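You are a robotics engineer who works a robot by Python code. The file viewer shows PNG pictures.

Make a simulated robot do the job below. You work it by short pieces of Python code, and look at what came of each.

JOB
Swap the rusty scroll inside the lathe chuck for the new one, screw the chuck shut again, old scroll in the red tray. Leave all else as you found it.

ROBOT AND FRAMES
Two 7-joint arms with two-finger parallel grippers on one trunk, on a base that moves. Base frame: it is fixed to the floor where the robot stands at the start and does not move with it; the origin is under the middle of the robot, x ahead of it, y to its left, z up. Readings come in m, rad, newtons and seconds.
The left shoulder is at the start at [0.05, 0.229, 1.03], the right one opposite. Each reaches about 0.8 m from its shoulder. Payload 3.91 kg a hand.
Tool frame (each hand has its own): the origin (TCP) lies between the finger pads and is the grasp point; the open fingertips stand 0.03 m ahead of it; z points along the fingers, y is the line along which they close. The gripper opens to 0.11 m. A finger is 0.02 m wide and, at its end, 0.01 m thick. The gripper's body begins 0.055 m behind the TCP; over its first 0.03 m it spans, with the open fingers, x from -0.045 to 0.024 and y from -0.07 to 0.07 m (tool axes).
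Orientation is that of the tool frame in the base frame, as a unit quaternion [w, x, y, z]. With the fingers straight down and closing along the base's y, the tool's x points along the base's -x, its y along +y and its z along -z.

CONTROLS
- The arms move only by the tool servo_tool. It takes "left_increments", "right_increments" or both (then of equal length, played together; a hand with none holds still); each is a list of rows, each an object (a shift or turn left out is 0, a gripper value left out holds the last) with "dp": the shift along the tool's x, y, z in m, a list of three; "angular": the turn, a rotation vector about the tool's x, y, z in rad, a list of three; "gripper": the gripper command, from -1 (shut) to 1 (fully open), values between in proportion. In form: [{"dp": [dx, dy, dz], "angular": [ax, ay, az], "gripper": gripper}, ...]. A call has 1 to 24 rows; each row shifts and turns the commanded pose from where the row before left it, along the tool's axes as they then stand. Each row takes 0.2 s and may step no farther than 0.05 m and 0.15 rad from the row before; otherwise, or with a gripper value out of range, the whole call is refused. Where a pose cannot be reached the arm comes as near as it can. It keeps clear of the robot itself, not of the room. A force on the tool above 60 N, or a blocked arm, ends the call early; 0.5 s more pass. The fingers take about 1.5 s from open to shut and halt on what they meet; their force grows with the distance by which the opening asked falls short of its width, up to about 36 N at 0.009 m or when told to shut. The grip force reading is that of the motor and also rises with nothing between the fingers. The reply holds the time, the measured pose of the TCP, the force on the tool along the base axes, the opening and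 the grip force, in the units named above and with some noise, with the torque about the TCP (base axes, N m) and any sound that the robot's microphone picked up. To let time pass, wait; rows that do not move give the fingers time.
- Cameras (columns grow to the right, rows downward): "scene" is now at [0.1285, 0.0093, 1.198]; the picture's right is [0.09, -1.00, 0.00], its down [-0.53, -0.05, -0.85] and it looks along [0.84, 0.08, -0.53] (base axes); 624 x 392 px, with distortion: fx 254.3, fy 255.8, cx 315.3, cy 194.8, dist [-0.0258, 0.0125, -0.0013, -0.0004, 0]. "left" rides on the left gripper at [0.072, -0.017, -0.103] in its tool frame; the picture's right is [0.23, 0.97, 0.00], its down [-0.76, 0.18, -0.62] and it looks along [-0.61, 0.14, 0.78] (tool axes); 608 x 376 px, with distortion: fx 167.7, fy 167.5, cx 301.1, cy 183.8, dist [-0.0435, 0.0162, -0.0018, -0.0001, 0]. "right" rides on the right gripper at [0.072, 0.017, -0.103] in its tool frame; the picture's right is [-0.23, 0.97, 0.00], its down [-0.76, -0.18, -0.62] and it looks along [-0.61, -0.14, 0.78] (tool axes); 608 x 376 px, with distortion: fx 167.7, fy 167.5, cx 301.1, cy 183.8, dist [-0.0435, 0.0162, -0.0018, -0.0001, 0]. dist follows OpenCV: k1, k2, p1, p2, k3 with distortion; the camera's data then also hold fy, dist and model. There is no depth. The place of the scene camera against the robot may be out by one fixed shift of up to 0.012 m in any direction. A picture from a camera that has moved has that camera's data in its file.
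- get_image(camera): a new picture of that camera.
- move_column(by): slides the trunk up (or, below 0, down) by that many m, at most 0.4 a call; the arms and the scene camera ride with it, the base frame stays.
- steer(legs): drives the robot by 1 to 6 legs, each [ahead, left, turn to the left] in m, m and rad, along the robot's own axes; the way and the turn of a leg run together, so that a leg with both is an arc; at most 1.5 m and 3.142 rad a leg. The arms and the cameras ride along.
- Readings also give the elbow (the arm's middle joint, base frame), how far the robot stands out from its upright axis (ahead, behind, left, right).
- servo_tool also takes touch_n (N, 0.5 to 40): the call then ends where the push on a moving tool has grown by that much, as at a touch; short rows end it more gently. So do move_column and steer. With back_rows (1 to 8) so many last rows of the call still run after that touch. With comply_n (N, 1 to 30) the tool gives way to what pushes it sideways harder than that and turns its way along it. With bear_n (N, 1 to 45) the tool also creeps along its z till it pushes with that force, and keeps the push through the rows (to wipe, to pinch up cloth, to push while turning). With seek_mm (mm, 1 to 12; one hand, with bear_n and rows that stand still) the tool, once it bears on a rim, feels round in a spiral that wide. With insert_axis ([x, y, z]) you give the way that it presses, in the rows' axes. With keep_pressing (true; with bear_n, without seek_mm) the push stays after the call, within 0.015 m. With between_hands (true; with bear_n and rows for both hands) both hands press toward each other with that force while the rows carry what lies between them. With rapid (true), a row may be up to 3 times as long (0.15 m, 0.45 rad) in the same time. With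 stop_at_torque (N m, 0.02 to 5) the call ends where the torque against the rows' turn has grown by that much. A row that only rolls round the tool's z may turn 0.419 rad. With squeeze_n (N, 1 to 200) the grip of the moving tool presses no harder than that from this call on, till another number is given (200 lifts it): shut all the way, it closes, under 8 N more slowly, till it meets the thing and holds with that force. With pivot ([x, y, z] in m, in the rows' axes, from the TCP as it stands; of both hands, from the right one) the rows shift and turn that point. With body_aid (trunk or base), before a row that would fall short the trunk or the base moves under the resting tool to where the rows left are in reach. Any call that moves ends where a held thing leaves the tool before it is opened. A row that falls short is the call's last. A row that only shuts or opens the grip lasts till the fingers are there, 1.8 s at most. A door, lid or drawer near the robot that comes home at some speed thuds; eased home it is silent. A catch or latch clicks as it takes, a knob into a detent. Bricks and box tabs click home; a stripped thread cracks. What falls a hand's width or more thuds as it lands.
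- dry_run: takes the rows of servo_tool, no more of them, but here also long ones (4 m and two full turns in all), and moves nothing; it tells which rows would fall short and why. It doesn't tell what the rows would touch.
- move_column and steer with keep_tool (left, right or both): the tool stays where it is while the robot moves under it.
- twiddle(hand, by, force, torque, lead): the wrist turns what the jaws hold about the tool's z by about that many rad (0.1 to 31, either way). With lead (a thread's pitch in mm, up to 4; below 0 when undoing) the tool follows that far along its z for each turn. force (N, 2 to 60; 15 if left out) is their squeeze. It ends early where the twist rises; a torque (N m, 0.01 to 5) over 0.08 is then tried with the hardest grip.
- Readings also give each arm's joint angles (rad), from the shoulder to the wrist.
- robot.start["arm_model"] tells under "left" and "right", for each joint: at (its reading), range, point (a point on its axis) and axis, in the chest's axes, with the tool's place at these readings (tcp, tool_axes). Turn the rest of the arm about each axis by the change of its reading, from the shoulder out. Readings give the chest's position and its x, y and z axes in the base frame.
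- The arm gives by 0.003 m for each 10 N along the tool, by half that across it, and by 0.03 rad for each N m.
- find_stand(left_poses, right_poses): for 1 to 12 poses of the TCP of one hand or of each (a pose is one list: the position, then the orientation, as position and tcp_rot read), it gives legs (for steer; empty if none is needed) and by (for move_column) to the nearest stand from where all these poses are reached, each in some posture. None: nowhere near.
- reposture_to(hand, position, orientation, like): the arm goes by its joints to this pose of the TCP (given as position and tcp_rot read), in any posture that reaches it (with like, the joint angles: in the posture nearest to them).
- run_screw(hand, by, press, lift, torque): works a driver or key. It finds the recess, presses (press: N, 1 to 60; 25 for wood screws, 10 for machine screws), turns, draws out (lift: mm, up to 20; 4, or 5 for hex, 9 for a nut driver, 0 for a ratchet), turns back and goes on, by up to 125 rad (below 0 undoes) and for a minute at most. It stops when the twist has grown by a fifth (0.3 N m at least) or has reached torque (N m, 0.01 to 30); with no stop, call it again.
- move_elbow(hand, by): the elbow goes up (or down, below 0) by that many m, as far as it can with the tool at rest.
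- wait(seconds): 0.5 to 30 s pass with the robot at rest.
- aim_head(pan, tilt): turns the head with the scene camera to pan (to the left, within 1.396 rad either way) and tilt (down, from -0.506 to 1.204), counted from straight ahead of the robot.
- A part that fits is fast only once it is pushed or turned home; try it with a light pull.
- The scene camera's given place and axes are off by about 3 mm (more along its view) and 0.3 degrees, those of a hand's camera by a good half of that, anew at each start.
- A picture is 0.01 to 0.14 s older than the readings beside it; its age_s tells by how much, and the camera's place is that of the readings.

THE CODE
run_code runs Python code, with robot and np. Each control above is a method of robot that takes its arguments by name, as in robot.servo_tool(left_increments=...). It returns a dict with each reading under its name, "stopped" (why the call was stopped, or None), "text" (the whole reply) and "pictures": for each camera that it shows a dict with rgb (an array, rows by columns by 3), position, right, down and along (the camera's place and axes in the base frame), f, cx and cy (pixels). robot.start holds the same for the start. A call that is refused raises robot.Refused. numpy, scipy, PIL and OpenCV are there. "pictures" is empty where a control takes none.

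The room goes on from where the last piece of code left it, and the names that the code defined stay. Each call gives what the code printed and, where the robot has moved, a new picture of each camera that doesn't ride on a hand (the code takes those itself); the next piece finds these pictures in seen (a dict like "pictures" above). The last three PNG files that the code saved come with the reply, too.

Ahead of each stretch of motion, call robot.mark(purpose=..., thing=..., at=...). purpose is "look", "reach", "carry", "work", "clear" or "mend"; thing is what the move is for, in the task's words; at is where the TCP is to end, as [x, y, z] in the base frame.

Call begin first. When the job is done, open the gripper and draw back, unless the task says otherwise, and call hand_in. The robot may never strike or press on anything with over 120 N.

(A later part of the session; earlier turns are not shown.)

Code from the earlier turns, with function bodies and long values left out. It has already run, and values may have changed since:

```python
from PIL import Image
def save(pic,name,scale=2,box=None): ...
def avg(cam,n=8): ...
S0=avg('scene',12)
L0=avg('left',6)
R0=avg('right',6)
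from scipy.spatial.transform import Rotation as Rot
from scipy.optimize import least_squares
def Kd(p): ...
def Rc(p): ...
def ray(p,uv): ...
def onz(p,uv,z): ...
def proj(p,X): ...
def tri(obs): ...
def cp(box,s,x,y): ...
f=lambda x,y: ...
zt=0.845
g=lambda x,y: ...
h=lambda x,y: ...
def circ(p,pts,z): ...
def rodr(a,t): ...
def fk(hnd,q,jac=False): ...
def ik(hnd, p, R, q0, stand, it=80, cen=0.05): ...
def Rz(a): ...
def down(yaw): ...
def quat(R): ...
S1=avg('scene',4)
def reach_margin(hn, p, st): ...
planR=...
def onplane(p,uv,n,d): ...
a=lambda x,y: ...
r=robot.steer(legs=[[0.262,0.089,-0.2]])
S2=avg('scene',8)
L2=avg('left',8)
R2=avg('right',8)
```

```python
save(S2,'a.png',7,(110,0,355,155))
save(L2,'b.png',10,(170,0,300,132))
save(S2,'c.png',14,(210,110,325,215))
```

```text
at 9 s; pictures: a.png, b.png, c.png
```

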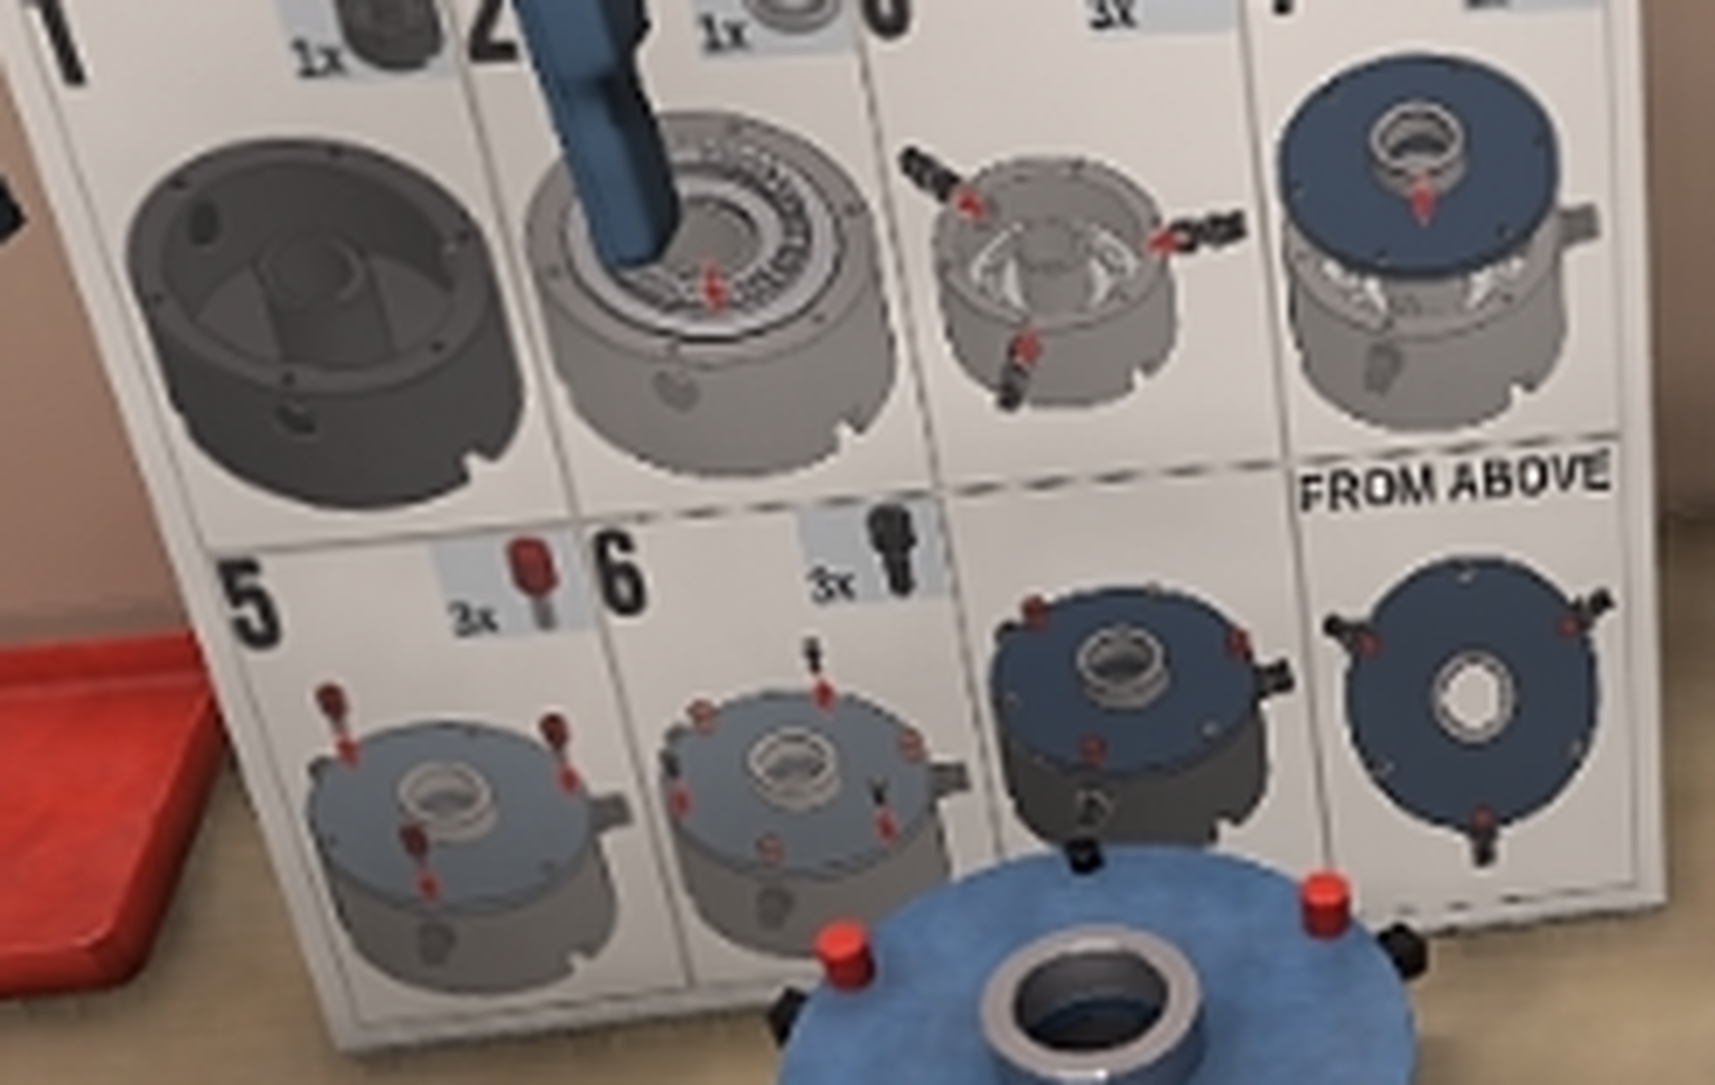

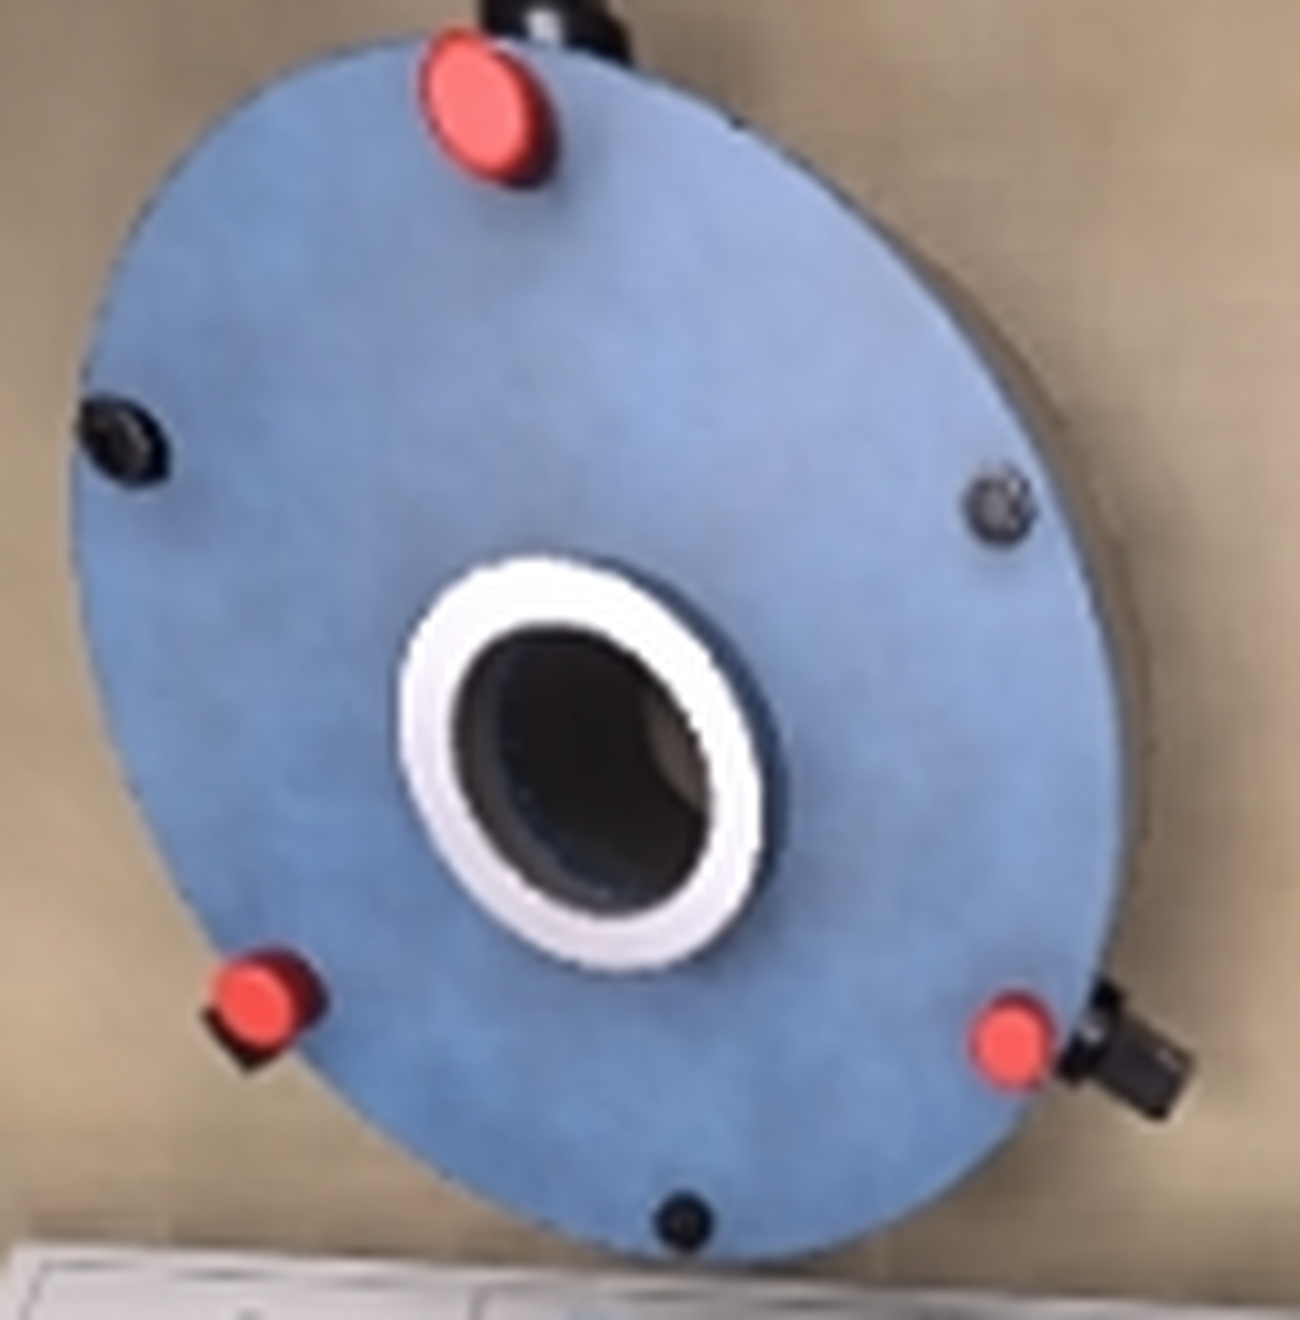

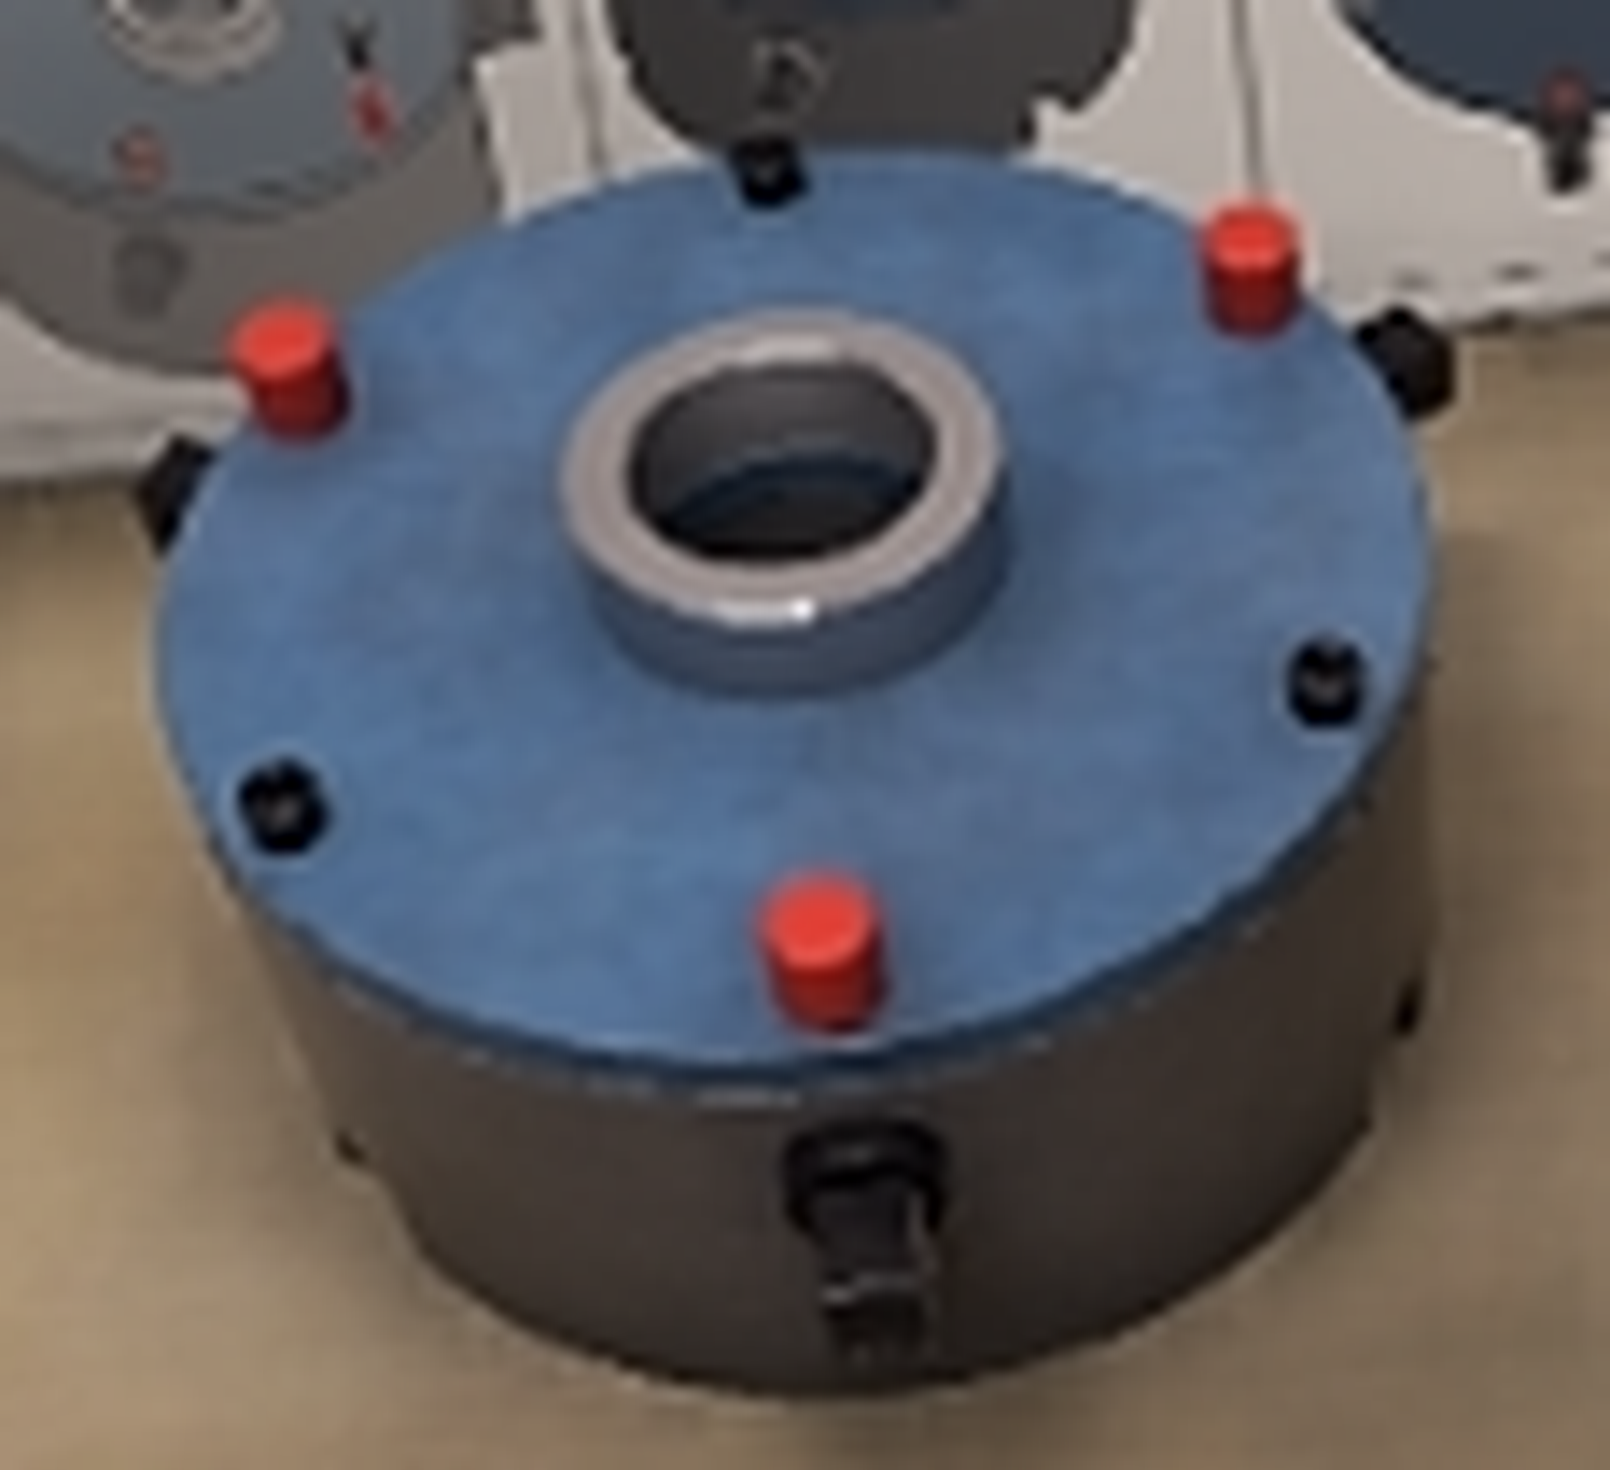

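```python
from PIL import ImageDraw
def zoom(p,box,s,marks=None,lines=None,gain=1.0,grid=10):
    a=p['rgb']
    if gain!=1: a=(255*(a/255.)**(1/gain)).astype(np.uint8)
    im=Image.fromarray(a).crop(box);im=im.resize((im.width*s,im.height*s),Image.BICUBIC);d=ImageDraw.Draw(im)
    T=lambda u:((u[0]-box[0]+.5)*s-.5,(u[1]-box[1]+.5)*s-.5)
    if grid:
        for x in range((box[0]//grid+1)*grid,box[2],grid):
            X=T((x,0))[0];d.line([X,0,X,8],fill=(255,255,0));d.text((X+2,8),str(x),fill=(255,255,0))
        for y in range((box[1]//grid+1)*grid,box[3],grid):
            Y=T((0,y))[1];d.line([0,Y,8,Y],fill=(255,255,0));d.text((10,Y-5),str(y),fill=(255,255,0))
    for u in (marks if marks is not None else []):
        x,y=T(u);d.ellipse([x-1.5,y-1.5,x+1.5,y+1.5],fill=(0,255,0))
    for L in (lines or []): d.line([T(u) for u in L],fill=(0,255,0))
    return im
def sheet(ims,name,cols=None):
    cols=cols or len(ims);rows=[ims[i:i+cols] for i in range(0,len(ims),cols)]
    W=max(sum(i.width for i in r) for r in rows);H=sum(max(i.height for i in r) for r in rows)
    o=Image.new('RGB',(W,H));y=0
    for r in rows:
        x=0
        for i in r:o.paste(i,(x,y));x+=i.width
        y+=max(i.height for i in r)
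    o.save(name)
sheet([zoom(S2,(350,135,400,180),12),zoom(L2,(105,45,160,95),12),zoom(R2,(285,130,330,175),12)],'a.png')
sheet([zoom(L2,(355,35,480,140),12)],'b.png')
sheet([zoom(R2,(345,65,455,170),12)],'c.png')
```

```text
at 9 s; pictures: a.png, b.png, c.png
```

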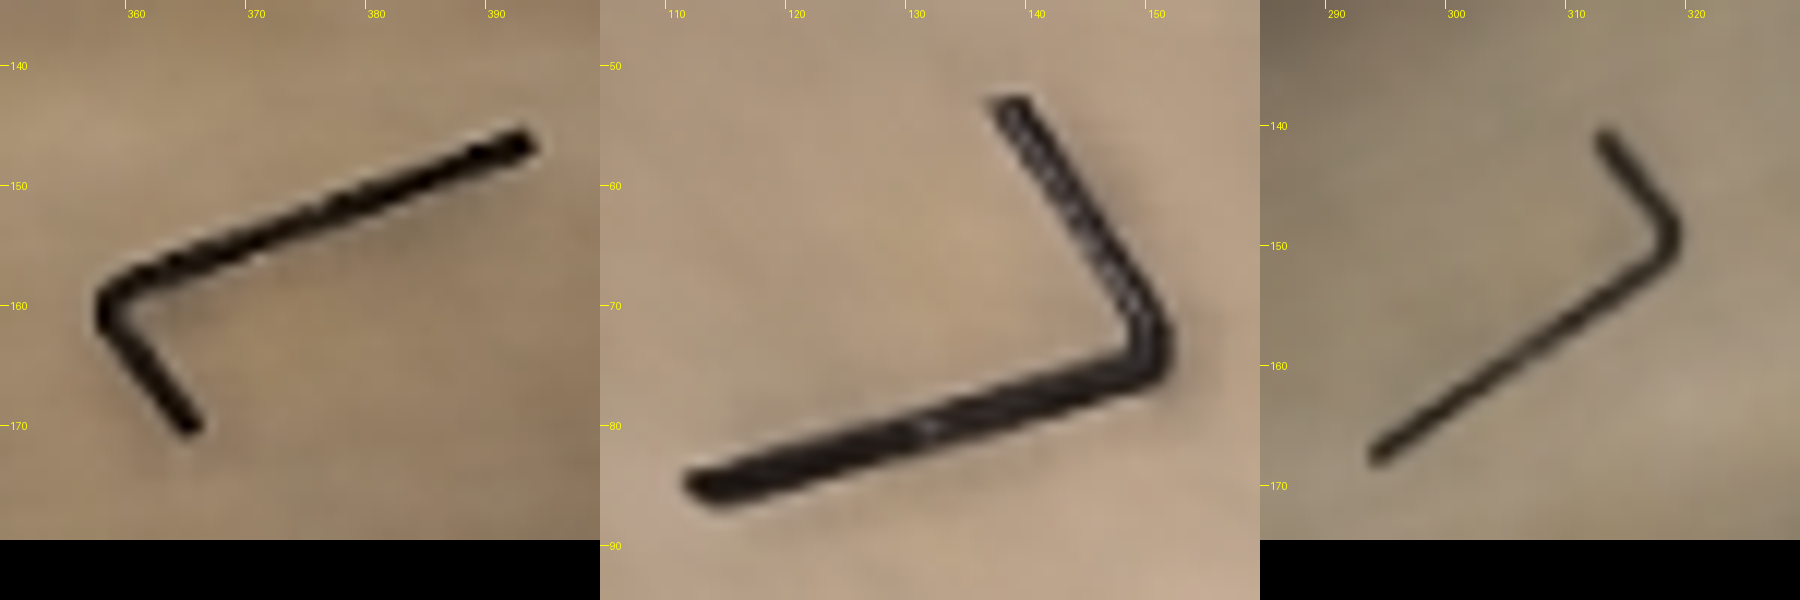

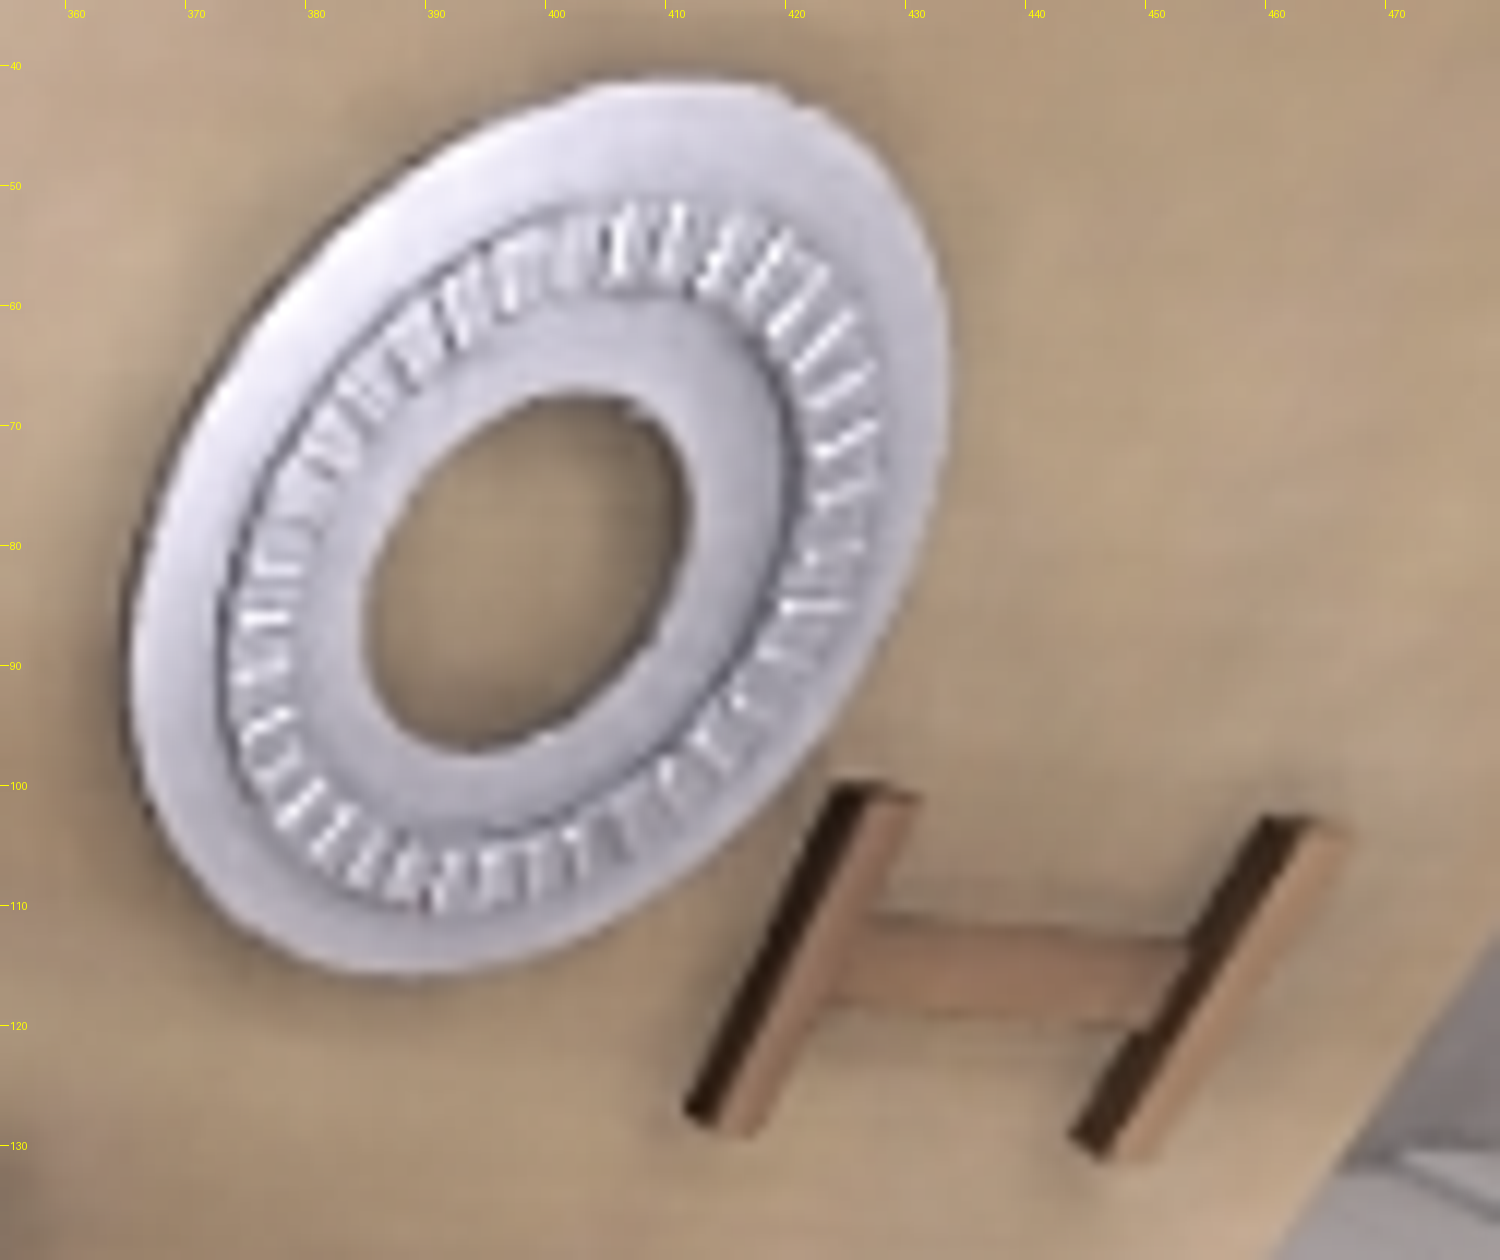

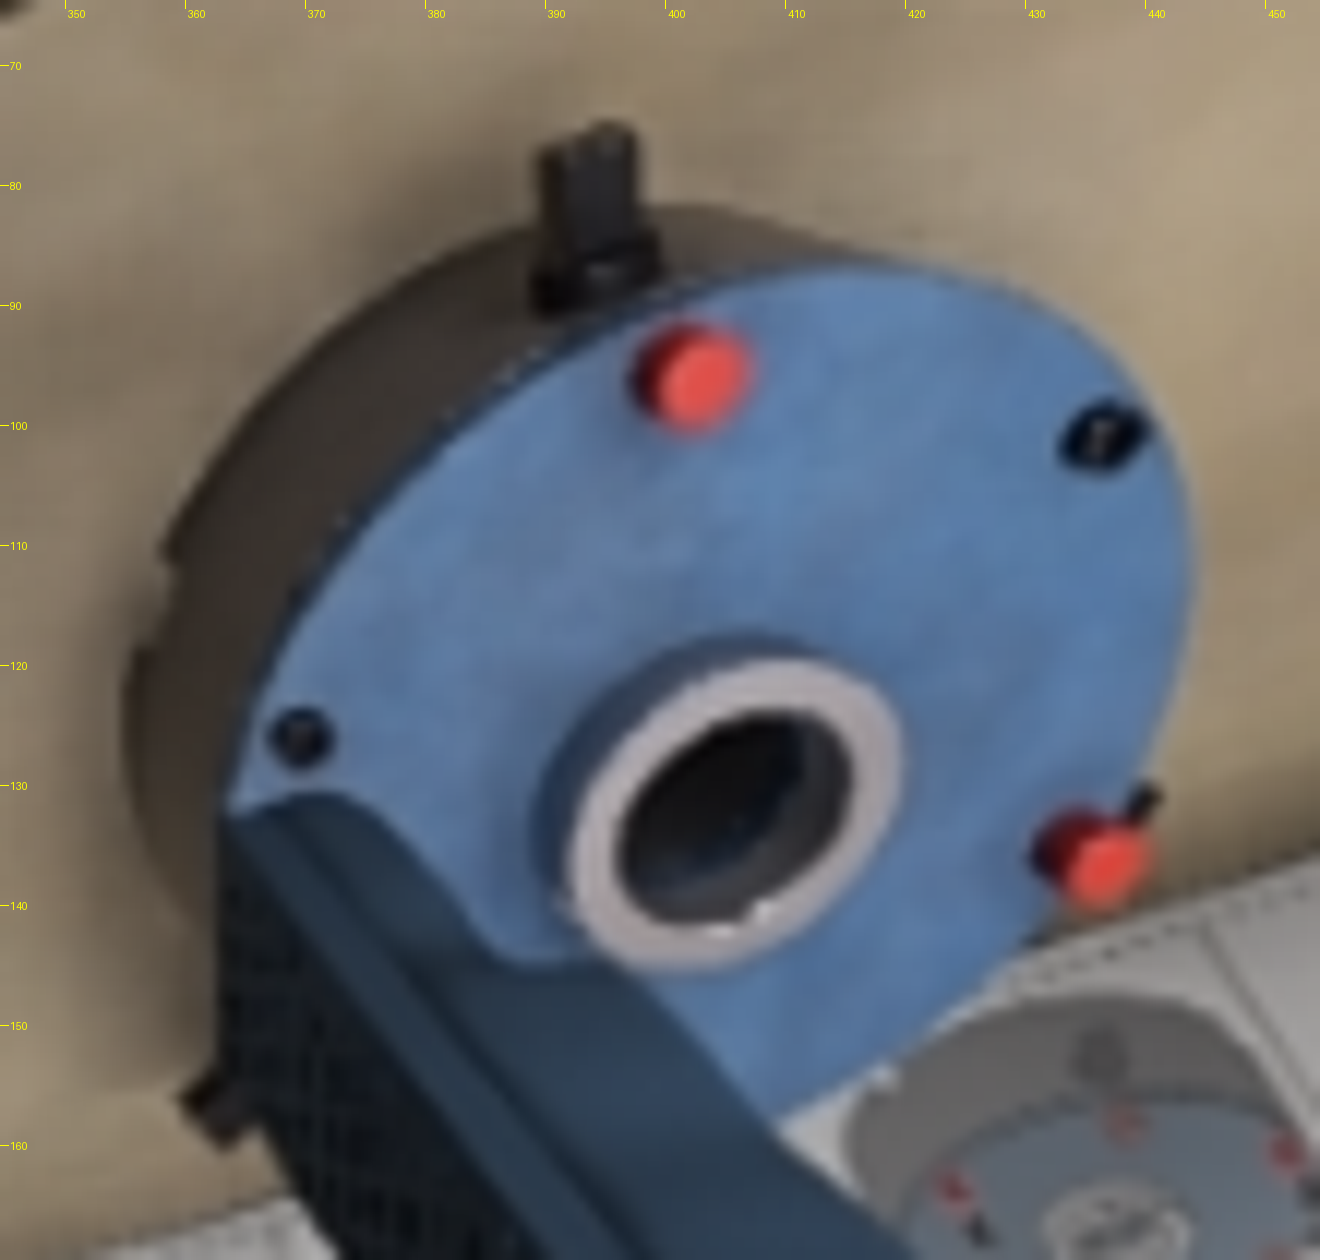

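```python
for p,n in [(S0,'scene'),(S1,'scene'),(S2,'scene'),(L0,'left'),(L2,'left'),(R0,'right'),(R2,'right')]: p['cam']=n
CAL={'scene':np.zeros(6),'left':np.zeros(6),'right':np.zeros(6)}
def cal(p,d=None):
    d=CAL[p['cam']] if d is None else d
    R=Rc(p);o=dict(p);o['position']=p['position']+R@d[:3];R2_=R@Rot.from_rotvec(d[3:]).as_matrix()
    o['right'],o['down'],o['along']=R2_.T;return o
OB=[]
def add(p,box,s,w=1,**kw):
    for k,u in kw.items(): OB.append((k,p,np.array(cp(box,s,*u)),w))
add(S2,(210,110),14,pF=(818,918),pL=(283,340),pR=(1249,235),sL=(283,806),sR=(1325,683),sB=(767,172))
add(L2,(170,0),10,pF=(476,105),pL=(1012,1043),pR=(257,1003),sL=(1000,508),sR=(124,440),sB=(684,1222))
add(R2,(345,65),12,pF=(703,378),pL=(1108,868),sL=(1103,437),sR=(301,739))
add(S0,(270,140),12,pF=(502,447),pL=(271,194),pR=(856,220),sL=(205,387),sR=(843,420),sB=(577,180),kT=(1772,613))
add(S1,(240,10),14,pF=(604,510),pL=(263,178),pR=(1070,190),sL=(201,461),sR=(1065,469),sB=(689,152))
add(S2,(350,135),12,kT=(532,143),kS=(194,430),kC=(97,303))
add(L2,(105,45),12,kT=(97,490),kS=(406,100),kC=(570,365))
add(R2,(285,130),12,kT=(112,461),kS=(341,133),kC=(423,245))
add(L0,(90,150),8,kT=(142,279),kS=(374,180),kC=(443,269))
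add(L2,(355,35),12,hole=(528,572))
add(S1,(85,0),14,hole=(1045,935))
add(S0,(140,125),12,hole=(765,715))
add(L2,(355,35),12,h1=(683,1110),h2=(1068,1135),h3=(1262,817))
add(S1,(85,0),14,h1=(852,730),h2=(422,730),h3=(248,895))
def BA(OB,pri={'scene':(0.007,0.005),'left':(0.0018,0.003),'right':(0.0018,0.003)},show=True):
    names=sorted({o[0] for o in OB});X0=[tri([(o[1],o[2]) for o in OB if o[0]==n])[0] for n in names]
    cams=['scene','left','right']
    def res(x):
        r=[]
        for n,p,u,w in OB: r+=list((proj(cal(p,x[6*cams.index(p['cam']):][:6]),x[18+3*names.index(n):][:3])[0]-u)*w/0.3)
        for i,c in enumerate(cams): r+=list(x[6*i:6*i+3]/pri[c][0])+list(x[6*i+3:6*i+6]/pri[c][1])
        return np.array(r)
    s=least_squares(res,np.r_[np.zeros(18),np.ravel(X0)],loss='soft_l1',x_scale=0.001)
    C=np.sqrt(np.diag(np.linalg.inv(s.jac.T@s.jac)))
    for i,c in enumerate(cams): CAL[c]=s.x[6*i:6*i+6]; print(c,CAL[c]*1e3,C[6*i:6*i+6]*1e3)
    PT={n:s.x[18+3*i:21+3*i] for i,n in enumerate(names)}
    for i,n in enumerate(names): print(n,PT[n],(C[18+3*i:21+3*i]*1e3).round(1),[np.round(s.fun[2*j:2*j+2]*.3/o[3],1).tolist() for j,o in enumerate(OB) if o[0]==n] if show else '')
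    return PT
PT=BA(OB)
```

```text
scene [-5.3361  4.1812  7.1963 -0.696  -1.5714 -5.4027] [1.7934 1.7214 0.9599 2.3682 1.9909 1.2029]
left [-0.3406  1.6935 -1.551   0.8153  4.7449 -1.5055] [1.5018 1.6759 1.3593 2.3067 2.2082 1.8006]
right [ 1.0212  0.7021 -0.2811  0.1638 -0.2771  1.0247] [1.5409 1.5284 1.2019 2.5457 2.4745 2.4591]
h1 [0.781  0.4457 0.8402] [2.1 2.4 2.3] [[0.1, 0.0], [0.1, 0.0]]
h2 [0.7816 0.5261 0.8397] [2.3 2.7 2.4] [[-0.1, -0.0], [-0.1, -0.0]]
h3 [0.7232 0.5286 0.8393] [2.  2.6 2.2] [[0.2, 0.0], [0.2, 0.0]]
hole [0.6926 0.373  0.8489] [1.7 2.  2. ] [[-0.1, -0.0], [0.1, 0.0], [-0.4, -0.1]]
kC [ 0.7043 -0.111   0.8409] [1.4 1.6 2.2] [[0.2, -0.2], [0.2, -0.3], [-0.2, 0.0], [0.1, 0.2]]
kS [ 0.6716 -0.118   0.8421] [1.3 1.5 2.1] [[-0.2, 0.0], [-0.0, -0.0], [-0.1, 0.1], [-0.0, -0.1]]
kT [ 0.7274 -0.199   0.8426] [1.4 1.5 2.1] [[-0.0, 0.2], [-0.1, -0.1], [-0.1, 0.1], [-0.0, -0.2], [-0.0, 0.0]]
pF [0.6197 0.0706 0.9265] [1.2 1.5 1.7] [[0.1, 0.1], [-0.1, -0.0], [0.1, 0.4], [-0.2, 0.1], [-0.1, 0.0]]
pL [0.7282 0.1321 0.9265] [1.4 1.6 1.8] [[0.0, -0.0], [-0.1, 0.1], [-0.0, -0.3], [-0.0, -0.1], [-0.0, 0.0]]
pR [0.727  0.0072 0.9261] [1.3 1.5 1.8] [[-0.0, 0.1], [-0.0, 0.1], [-0.0, 0.2], [0.0, -0.2]]
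sB [0.7631 0.0693 0.9174] [1.5 1.6 1.9] [[0.2, -0.3], [0.2, -0.1], [0.0, -0.0], [-0.0, 0.1]]
sL [0.6568 0.1331 0.9166] [1.3 1.6 1.7] [[0.1, 0.0], [-0.0, -0.0], [0.0, 0.1], [-0.0, 0.0], [-0.1, -0.0]]
sR [0.6548 0.0079 0.917 ] [1.2 1.5 1.7] [[0.2, -0.0], [-0.0, 0.1], [0.1, -0.1], [0.2, 0.1], [-0.1, -0.1]]
at 9 s; pictures: none, as the robot has not moved
```

```python
from scipy.spatial.transform import Slerp
from scipy.ndimage import gaussian_filter1d
ST={'r':r}
def q2R(q): return Rot.from_quat([q[1],q[2],q[3],q[0]]).as_matrix()
def pose(h,r=None):
    r=r or ST['r']; return np.array(r[h+'_position'],float),q2R(r[h+'_tcp_rot'])
def stand(r=None):
    r=r or ST['r'];c=r['chest position'];A=np.array(r['chest axes']);return (c[0],c[1],np.arctan2(A[1,0],A[0,0]),c[2])
def gval(gap): return float(np.clip(gap/0.11*2-1,-1,1))
def dense(p0,R0,wps,v,w,blend):
    # wps: list of (p,R); returns a rounded path and its duration at speeds v,w
    P=[p0];Rs=[R0]
    for p,R in wps: P.append(np.array(p,float));Rs.append(R)
    T=[0]
    for i in range(len(wps)):
        T.append(T[-1]+max(np.linalg.norm(P[i+1]-P[i])/v,np.linalg.norm(Rot.from_matrix(Rs[i].T@Rs[i+1]).as_rotvec())/w,1e-3))
    return np.array(T),np.array(P),Rot.from_matrix(np.array(Rs))
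def plan(h,wps,v=0.2,w=0.68,n=None,blend=0.13,start=None):
    p0,R0=start or pose(h)
    T,P,Rs=dense(p0,R0,wps,v,w,blend)
    pad=2.0*blend
    nn=max(1,int(np.ceil((T[-1]+2*pad)/0.2-1e-6))); n=max(n or 0,nn)
    k=(n*0.2-2*pad)/T[-1];T=T*k
    t=np.linspace(-pad,T[-1]+pad,n*20+1);tc=np.clip(t,0,T[-1])
    pp=np.array([np.interp(tc,T,P[:,i]) for i in range(3)]).T
    qq=Slerp(T,Rs)(tc).as_quat()
    for i in range(1,len(qq)):
        if qq[i]@qq[i-1]<0: qq[i]*=-1
    if blend>0:
        pp=gaussian_filter1d(pp,blend/0.01,axis=0,mode='nearest',truncate=2);qq=gaussian_filter1d(qq,blend/0.01,axis=0,mode='nearest',truncate=2)
    pp=pp[::20];RR=Rot.from_quat(qq[::20]).as_matrix();pp[0]=p0;RR[0]=R0;pp[-1]=P[-1];RR[-1]=Rs[-1].as_matrix()
    return pp,RR
def rows_of(pp,RR,g=None):
    rows=[]
    for i in range(1,len(pp)):
        d={'dp':[float(x) for x in RR[i-1].T@(pp[i]-pp[i-1])],'angular':[float(x) for x in Rot.from_matrix(RR[i-1].T@RR[i]).as_rotvec()]}
        if g is not None: d['gripper']=gval(g)
        rows.append(d)
    return rows
def brief(r,hs=('left','right')):
    print('t',r['t'],'stopped:',r['stopped'])
    for h in hs: print(' ',h,r[h+'_position'],r[h+'_tcp_rot'],'F',r[h+'_wrist_force'],'M',r[h+'_moment'],'gap',r[h+'_finger_gap'],r[h+'_grasp_force'],'q',r[h+'_joint angles'])
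    known=('t:','left_','right_','trunk travel','robot x','stands out','chest ','head pan')
    for l in r['text'].split('\n'):
        if not l.startswith(known): print('  !',l)
def build(left=None,right=None,gl=None,gr=None,**kw):
    W={h:x for h,x in (('left',left),('right',right)) if x is not None}
    n=max(len(plan(h,x,**kw)[0])-1 for h,x in W.items())
    kw=dict(kw);kw['n']=n
    return {h+'_increments':rows_of(*plan(h,x,**kw),g=gl if h=='left' else gr) for h,x in W.items()}
def play(R,quiet=False,**opt):
    n=len(next(iter(R.values())));k=int(np.ceil(n/24));m=int(np.ceil(n/k))
    for i in range(0,n,m):
        r=robot.servo_tool(**{a:b[i:i+m] for a,b in R.items()},**opt);ST['r']=r
        if r['stopped']: break
    if not quiet: brief(r,[a[:-11] for a in R])
    return r
def go(left=None,right=None,gl=None,gr=None,opt={},quiet=False,**kw): return play(build(left,right,gl,gr,**kw),quiet,**opt)
def dry(left=None,right=None,**kw):
    R=build(left,right,**kw);n=len(next(iter(R.values())))
    if n>24:
        W={h:x for h,x in (('left',left),('right',right)) if x is not None};kw=dict(kw);kw['n']=n
        idx=np.round(np.linspace(0,n,25)).astype(int);R={}
        for h,x in W.items():
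            pp,RR=plan(h,x,**kw);R[h+'_increments']=rows_of(pp[idx],RR[idx])
    print(n,'rows:',robot.dry_run(**R)['text'])
def sim(h,wps,q0=None,start=None,every=4,**kw):
    pp,RR=plan(h,wps,start=start,**kw);q=np.array(q0 if q0 is not None else ST['r'][h+'_joint angles'])
    for i,(p,R) in enumerate(zip(pp,RR)):
        q,e,a,el=ik(h,p,R,q,stand(),it=20,cen=0.03)
        if (every and i%every==0) or i==len(pp)-1 or e>0.002: print(i,p.round(3),q.round(2),round(e,4),round(a,3),el.round(2))
    return q
def frame(z,x=None,y=None):
    z=np.array(z,float);z/=np.linalg.norm(z)
    if x is not None:
        x=np.array(x,float);x=x-z*(x@z);x/=np.linalg.norm(x);return np.array([x,np.cross(z,x),z]).T
    y=np.array(y,float);y=y-z*(y@z);y/=np.linalg.norm(y);return np.array([np.cross(y,z),y,z]).T
def rx(a): return Rot.from_euler('x',a,degrees=True).as_matrix()
def ry(a): return Rot.from_euler('y',a,degrees=True).as_matrix()
ZT=0.8395
u=PT['kT']-PT['kC'];u[2]=0;KL=np.linalg.norm(u);u/=KL;print(u,KL,np.degrees(np.arctan2(u[1],u[0])))
tilt=12
zk=np.cos(np.radians(tilt))*np.array([0,0,-1.])+np.sin(np.radians(tilt))*u
Rk=frame(zk,x=u)
kg=PT['kC']+0.068*u;kg[2]=ZT+0.003
pk=kg-0.03*zk
wl=[(pk-0.10*zk+[0,0.02,0.03],Rk),(pk-0.05*zk,Rk)]
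qk=sim('left',wl+[(pk,Rk)])
dry(left=wl+[(pk,Rk)],right=[([0.50,-0.28,1.12],down(-10))])
```

```text
[ 0.2542 -0.9672  0.    ] 0.09099142188851482 -75.27412900911182
0 [0.731 0.182 1.12 ] [ 1.87  0.19 -1.37  1.17  1.76 -1.92  0.68] 0.0 0.0 [0.53 0.38 1.2 ]
4 [0.728 0.126 1.099] [ 1.9   0.08 -1.49  1.13  1.87 -1.79  1.1 ] 0.0 0.0 [0.54 0.35 1.21]
8 [0.724 0.042 1.066] [ 1.88 -0.09 -1.55  1.04  1.93 -1.65  1.7 ] 0.0 0.0 [0.55 0.3  1.2 ]
12 [ 0.719 -0.041  1.034] [ 1.85 -0.3  -1.58  0.89  1.92 -1.53  2.27] 0.0 0.0 [0.55 0.23 1.19]
14 [ 0.717 -0.083  1.018] [ 1.82 -0.4  -1.59  0.77  1.9  -1.48  2.54] 0.0125 0.022 [0.54 0.2  1.18]
15 [ 0.716 -0.104  1.01 ] [ 1.8  -0.4  -1.59  0.71  1.88 -1.46  2.67] 0.0483 0.082 [0.54 0.2  1.17]
16 [ 0.715 -0.124  0.999] [ 1.78 -0.4  -1.59  0.66  1.85 -1.44  2.8 ] 0.0818 0.137 [0.54 0.2  1.17]
17 [ 0.716 -0.14   0.973] [ 1.72 -0.4  -1.6   0.63  1.79 -1.4   2.85] 0.1106 0.181 [0.55 0.2  1.15]
18 [ 0.717 -0.154  0.937] [ 1.62 -0.4  -1.61  0.59  1.71 -1.37  2.86] 0.1379 0.221 [0.55 0.2  1.12]
19 [ 0.719 -0.165  0.9  ] [ 1.53 -0.4  -1.61  0.62  1.62 -1.33  2.88] 0.141 0.219 [0.55 0.2  1.1 ]
20 [ 0.72  -0.17   0.876] [ 1.46 -0.4  -1.61  0.65  1.55 -1.31  2.9 ] 0.1374 0.208 [0.55 0.2  1.08]
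21 [ 0.72  -0.171  0.872] [ 1.44 -0.4  -1.59  0.65  1.51 -1.32  2.9 ] 0.1388 0.209 [0.55 0.2  1.07]
21 rows: every row is in reach
at 9 s; pictures: scene
```

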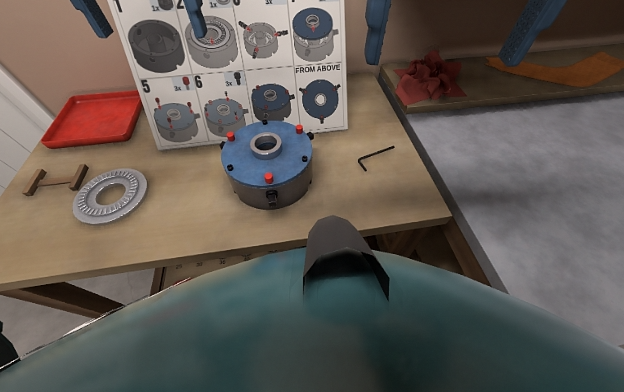

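```python
def stand(r=None):
    r=r or ST['r'];c=r['chest position'];A=np.array(r['chest axes']);return (c[0],c[1],np.arctan2(A[0,1],A[0,0]),c[2])
qk=sim('left',wl+[(pk,Rk)])
# handover candidates, key frame: u (bend->tip), v (normal, away from the left hand)
def handover(c,psi,pitch,roll=0):
    B=Rz(psi)
    U=B@np.array([0,np.cos(np.radians(pitch)),-np.sin(np.radians(pitch))]);V=B@np.array([0,-np.sin(np.radians(pitch)),-np.cos(np.radians(pitch))])
    Q=Rot.from_rotvec(U*np.radians(roll)).as_matrix();V=Q@V
    z=np.cos(np.radians(tilt))*V+np.sin(np.radians(tilt))*U
    RL=frame(z,x=U);pL=c+0.068*U-0.028*z
    RR=frame(U,y=-V);pR=c+0.008*U
    return pL,RL,pR,RR,U,V
for psi,pitch,c in [(-10,45,[0.60,-0.03,1.05]),(-30,45,[0.60,-0.03,1.05]),(-10,35,[0.62,-0.03,1.05]),(-30,35,[0.62,-0.03,1.05]),(10,45,[0.62,-0.03,1.05])]:
    pL,RL,pR,RR,U,V=handover(np.array(c),psi,pitch)
    print(psi,pitch,'R x',RR[:,0])
    print('  L',ik('left',pL,RL,[1.8,.3,-1.4,1.5,1.8,-1.5,-0.5],stand()));print('  R',ik('right',pR,RR,ST['r']['right_joint angles'],stand()))
```

```text
0 [0.731 0.182 1.12 ] [ 1.87  0.73 -1.34  1.6   1.83 -1.98  0.95] 0.0 0.0 [0.6  0.42 1.19]
4 [0.728 0.126 1.099] [ 1.94  0.62 -1.51  1.57  1.91 -1.81  1.37] 0.0 0.0 [0.61 0.39 1.2 ]
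8 [0.724 0.042 1.066] [ 1.92  0.44 -1.6   1.51  1.95 -1.62  1.98] 0.0 0.0 [0.62 0.34 1.21]
12 [ 0.719 -0.041  1.034] [ 1.89  0.24 -1.67  1.4   1.93 -1.45  2.58] 0.0 0.0 [0.63 0.28 1.2 ]
16 [ 0.715 -0.124  0.999] [ 1.99 -0.03 -1.94  1.22  2.11 -1.19  3.  ] 0.0001 0.069 [0.61 0.2  1.23]
20 [ 0.72  -0.17   0.876] [ 1.86 -0.29 -2.28  1.    2.33 -0.92  3.  ] 0.0 0.008 [0.6  0.12 1.18]
21 [ 0.72  -0.171  0.872] [ 1.84 -0.3  -2.28  0.99  2.32 -0.92  3.  ] 0.0 0.01 [0.6  0.12 1.18]
-10 45 R x [-0.9848  0.1736  0.    ]
  L (array([ 1.5621,  0.7511, -1.2949,  2.1154,  1.8143, -1.2381, -0.191 ]), np.float64(1.195827321860277e-16), np.float64(2.8489248793807194e-16), array([0.606 , 0.4253, 1.1126]))
  R (array([ 1.3779,  0.7267, -1.1033,  2.1206, -1.359 ,  1.1637, -1.7816]), np.float64(2.964296775167217e-17), np.float64(9.990746161942206e-17), array([ 0.4548, -0.4092,  1.0713]))
-30 45 R x [-0.866  0.5    0.   ]
  L (array([ 1.5217,  0.6478, -1.2655,  1.8856,  1.9734, -1.3878, -0.6589]), np.float64(1.4220500840710912e-16), np.float64(1.3482822645386921e-17), array([0.62  , 0.3967, 1.1025]))
  R (array([ 1.4761,  0.7635, -1.1999,  2.271 , -1.6515,  1.0939, -1.2586]), np.float64(1.1295700899707568e-16), np.float64(1.0225674569308443e-16), array([ 0.4491, -0.4166,  1.094 ]))
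-10 35 R x [-0.9848  0.1736  0.    ]
  L (array([ 1.6969,  0.6619, -1.3726,  1.9903,  1.8589, -1.3864, -0.2039]), np.float64(2.2301825219878386e-16), np.float64(5.788267426689676e-16), array([0.616 , 0.4007, 1.1454]))
  R (array([ 1.2321,  0.7373, -1.0142,  2.0754, -1.3391,  1.0559, -1.9137]), np.float64(5.928593550334434e-17), np.float64(4.1253439354873157e-16), array([ 0.4443, -0.4106,  1.0391]))
-30 35 R x [-0.866  0.5    0.   ]
  L (array([ 1.6703,  0.58  , -1.3681,  1.7914,  1.9601, -1.4857, -0.6593]), np.float64(1.7772239894833365e-16), np.float64(4.022583625777947e-16), array([0.6262, 0.3769, 1.14  ]))
  R (array([ 1.3324,  0.8021, -1.1361,  2.2588, -1.736 ,  0.9363, -1.335 ]), np.float64(2.1745019981652062e-16), np.float64(2.9926446673971537e-16), array([ 0.4352, -0.4235,  1.0634]))
10 45 R x [-0.9848 -0.1736  0.    ]
  L (array([ 1.6498,  0.7691, -1.37  ,  2.2413,  1.6136, -1.1809,  0.2981]), np.float64(1.5218182408308987e-16), np.float64(2.716023956365888e-16), array([0.6023, 0.4301, 1.1318]))
  R (array([ 1.3448,  0.5965, -1.0603,  1.8615, -1.1511,  1.3713, -2.2389]), np.float64(6.603352000850951e-17), np.float64(3.1233413991252916e-16), array([ 0.4812, -0.3806,  1.059 ]))
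at 9 s; pictures: none, as the robot has not moved
```

```python
tilt=10
zk=np.cos(np.radians(tilt))*np.array([0,0,-1.])+np.sin(np.radians(tilt))*u
Rk=frame(zk,x=-u)
DG=0.071
kg=PT['kC']+DG*u;kg[2]=ZT+0.002
pk=kg-0.0295*zk
def handover(c,psi,pitch):
    B=Rz(psi)
    U=B@np.array([0,np.cos(np.radians(pitch)),-np.sin(np.radians(pitch))]);V=B@np.array([0,-np.sin(np.radians(pitch)),-np.cos(np.radians(pitch))])
    z=np.cos(np.radians(tilt))*V+np.sin(np.radians(tilt))*U
    RL=frame(z,x=-U);pL=c+DG*U-0.0295*z
    RR=frame(U,y=-V);pR=c+0.008*U
    return pL,RL,pR,RR,U,V
HC=np.array([0.62,-0.02,1.04])
pLh,RLh,pRh,RRh,U,V=handover(HC,-30,42)
wl=[(pk-0.09*zk+[0,0.05,0.04],Rk),(pk-0.035*zk,Rk)]
qk=sim('left',wl+[(pk,Rk)])
qh=sim('left',[(pk+[0,0.02,0.09],Rk),(pLh,RLh)],q0=qk,start=(pk,Rk))
qr=sim('right',[(pRh-0.16*U,RRh),(pRh,RRh)])
dry(left=wl+[(pk,Rk)],right=[(pRh-0.16*U,RRh)])
dry(left=wl+[(pk,Rk),(pk+[0,0.02,0.09],Rk),(pLh,RLh),(pLh+[0,0,0.0001],RLh)],right=[(pRh-0.16*U,RRh),(pRh-0.159*U,RRh),(pRh,RRh)])
```

```text
0 [0.731 0.182 1.12 ] [ 1.87  0.73 -1.34  1.6   1.83 -1.98  0.95] 0.0 0.0 [0.6  0.42 1.19]
4 [0.727 0.091 1.083] [ 1.88  0.55 -1.47  1.6   1.83 -1.76  0.74] 0.0 0.0 [0.62 0.37 1.19]
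8 [ 0.72  -0.044  1.027] [ 1.78  0.23 -1.52  1.42  1.73 -1.56  0.33] 0.0 0.0 [0.64 0.27 1.17]
12 [ 0.719 -0.152  0.931] [ 1.61 -0.1  -1.6   1.08  1.61 -1.39  0.04] 0.0 0.0 [0.63 0.17 1.12]
15 [ 0.721 -0.175  0.871] [ 1.49 -0.2  -1.63  0.91  1.54 -1.31 -0.01] 0.0 0.0 [0.61 0.14 1.08]
0 [ 0.721 -0.175  0.871] [ 1.48 -0.2  -1.62  0.91  1.53 -1.32 -0.01] 0.0 0.0 [0.61 0.14 1.08]
4 [ 0.719 -0.151  0.958] [ 1.62 -0.11 -1.52  1.05  1.6  -1.47  0.09] 0.0 0.0 [0.63 0.17 1.13]
8 [ 0.705 -0.108  0.974] [ 1.63  0.03 -1.49  1.19  1.72 -1.55  0.6 ] 0.0 0.0 [0.64 0.21 1.13]
12 [ 0.69  -0.065  0.987] [ 1.63  0.19 -1.46  1.36  1.85 -1.55  1.12] 0.0 0.0 [0.64 0.26 1.13]
16 [ 0.675 -0.022  1.   ] [ 1.63  0.39 -1.44  1.54  1.96 -1.48  1.63] 0.0 0.0 [0.64 0.32 1.13]
20 [0.66  0.021 1.012] [ 1.63  0.6  -1.43  1.74  2.03 -1.38  2.14] 0.0 0.0 [0.63 0.38 1.13]
23 [0.654 0.039 1.018] [ 1.64  0.69 -1.43  1.83  2.06 -1.33  2.36] 0.0 0.0 [0.61 0.41 1.13]
0 [ 0.558 -0.105  1.149] [ 1.93  0.55 -1.2   1.89 -1.06  1.97 -1.63] 0.0 0.0 [ 0.48 -0.37  1.21]
4 [ 0.56  -0.11   1.146] [ 1.95  0.78 -1.23  2.02 -1.04  1.64 -1.62] 0.0 0.0 [ 0.43 -0.42  1.2 ]
8 [ 0.564 -0.115  1.14 ] [ 1.79  1.09 -1.16  2.24 -1.11  1.18 -1.55] 0.0 0.0 [ 0.36 -0.47  1.15]
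12 [ 0.613 -0.032  1.053] [ 1.63  0.83 -1.37  2.25 -1.58  0.92 -1.31] 0.0 0.0 [ 0.43 -0.43  1.13]
14 [ 0.623 -0.015  1.035] [ 1.6   0.77 -1.41  2.22 -1.67  0.89 -1.27] 0.0 0.0 [ 0.45 -0.42  1.12]
15 rows: every row is in reach
35 rows: every row is in reach
at 9 s; pictures: scene
```

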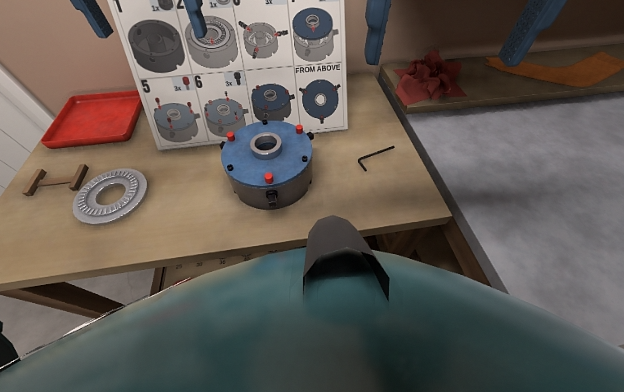

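```python
def snap(cam,n=6):
    p=avg(cam,n);p['cam']=cam
    if cam!='scene': p['tcp']=pose(cam)
    return p
robot.mark(purpose='reach',thing='hex key',at=pk.tolist())
r=go(left=wl,right=[(pRh-0.18*U,RRh)],gl=0.026,gr=0.03)
L3=snap('left');S3=snap('scene');R3=snap('right')
save(L3,'a.png',2.5);save(R3,'b.png',2.5)
print(pose('left')[0]-wl[-1][0],Rot.from_matrix(pose('left')[1]@Rk.T).as_rotvec())
```

```text
t 12.5 stopped: None
  left [0.7183, -0.1689, 0.9048] [0.066, 0.609, 0.789, -0.053] F [0.1, 0.1, 0.3] M [0.01, 0.0, -0.01] gap 0.0255 0.1 q [1.543, -0.166, -1.581, 0.983, 1.55, -1.381, 0.016]
  right [0.5557, -0.1308, 1.1554] [0.105, 0.237, 0.882, 0.394] F [-0.1, 1.2, 0.5] M [-0.03, 0.03, -0.03] gap 0.0303 0.2 q [1.681, 1.141, -0.984, 2.241, -1.073, 1.218, -1.555]
  ! left joints allow a turn about the tool's z of: [2.967, -2.967]
  ! right joints allow a turn about the tool's z of: [4.712, -1.571]
  ! stops so far: 1
[-0.0012 -0.     -0.0002] [ 0.0041  0.0044 -0.0012]
at 13 s; pictures: scene, a.png, b.png
```

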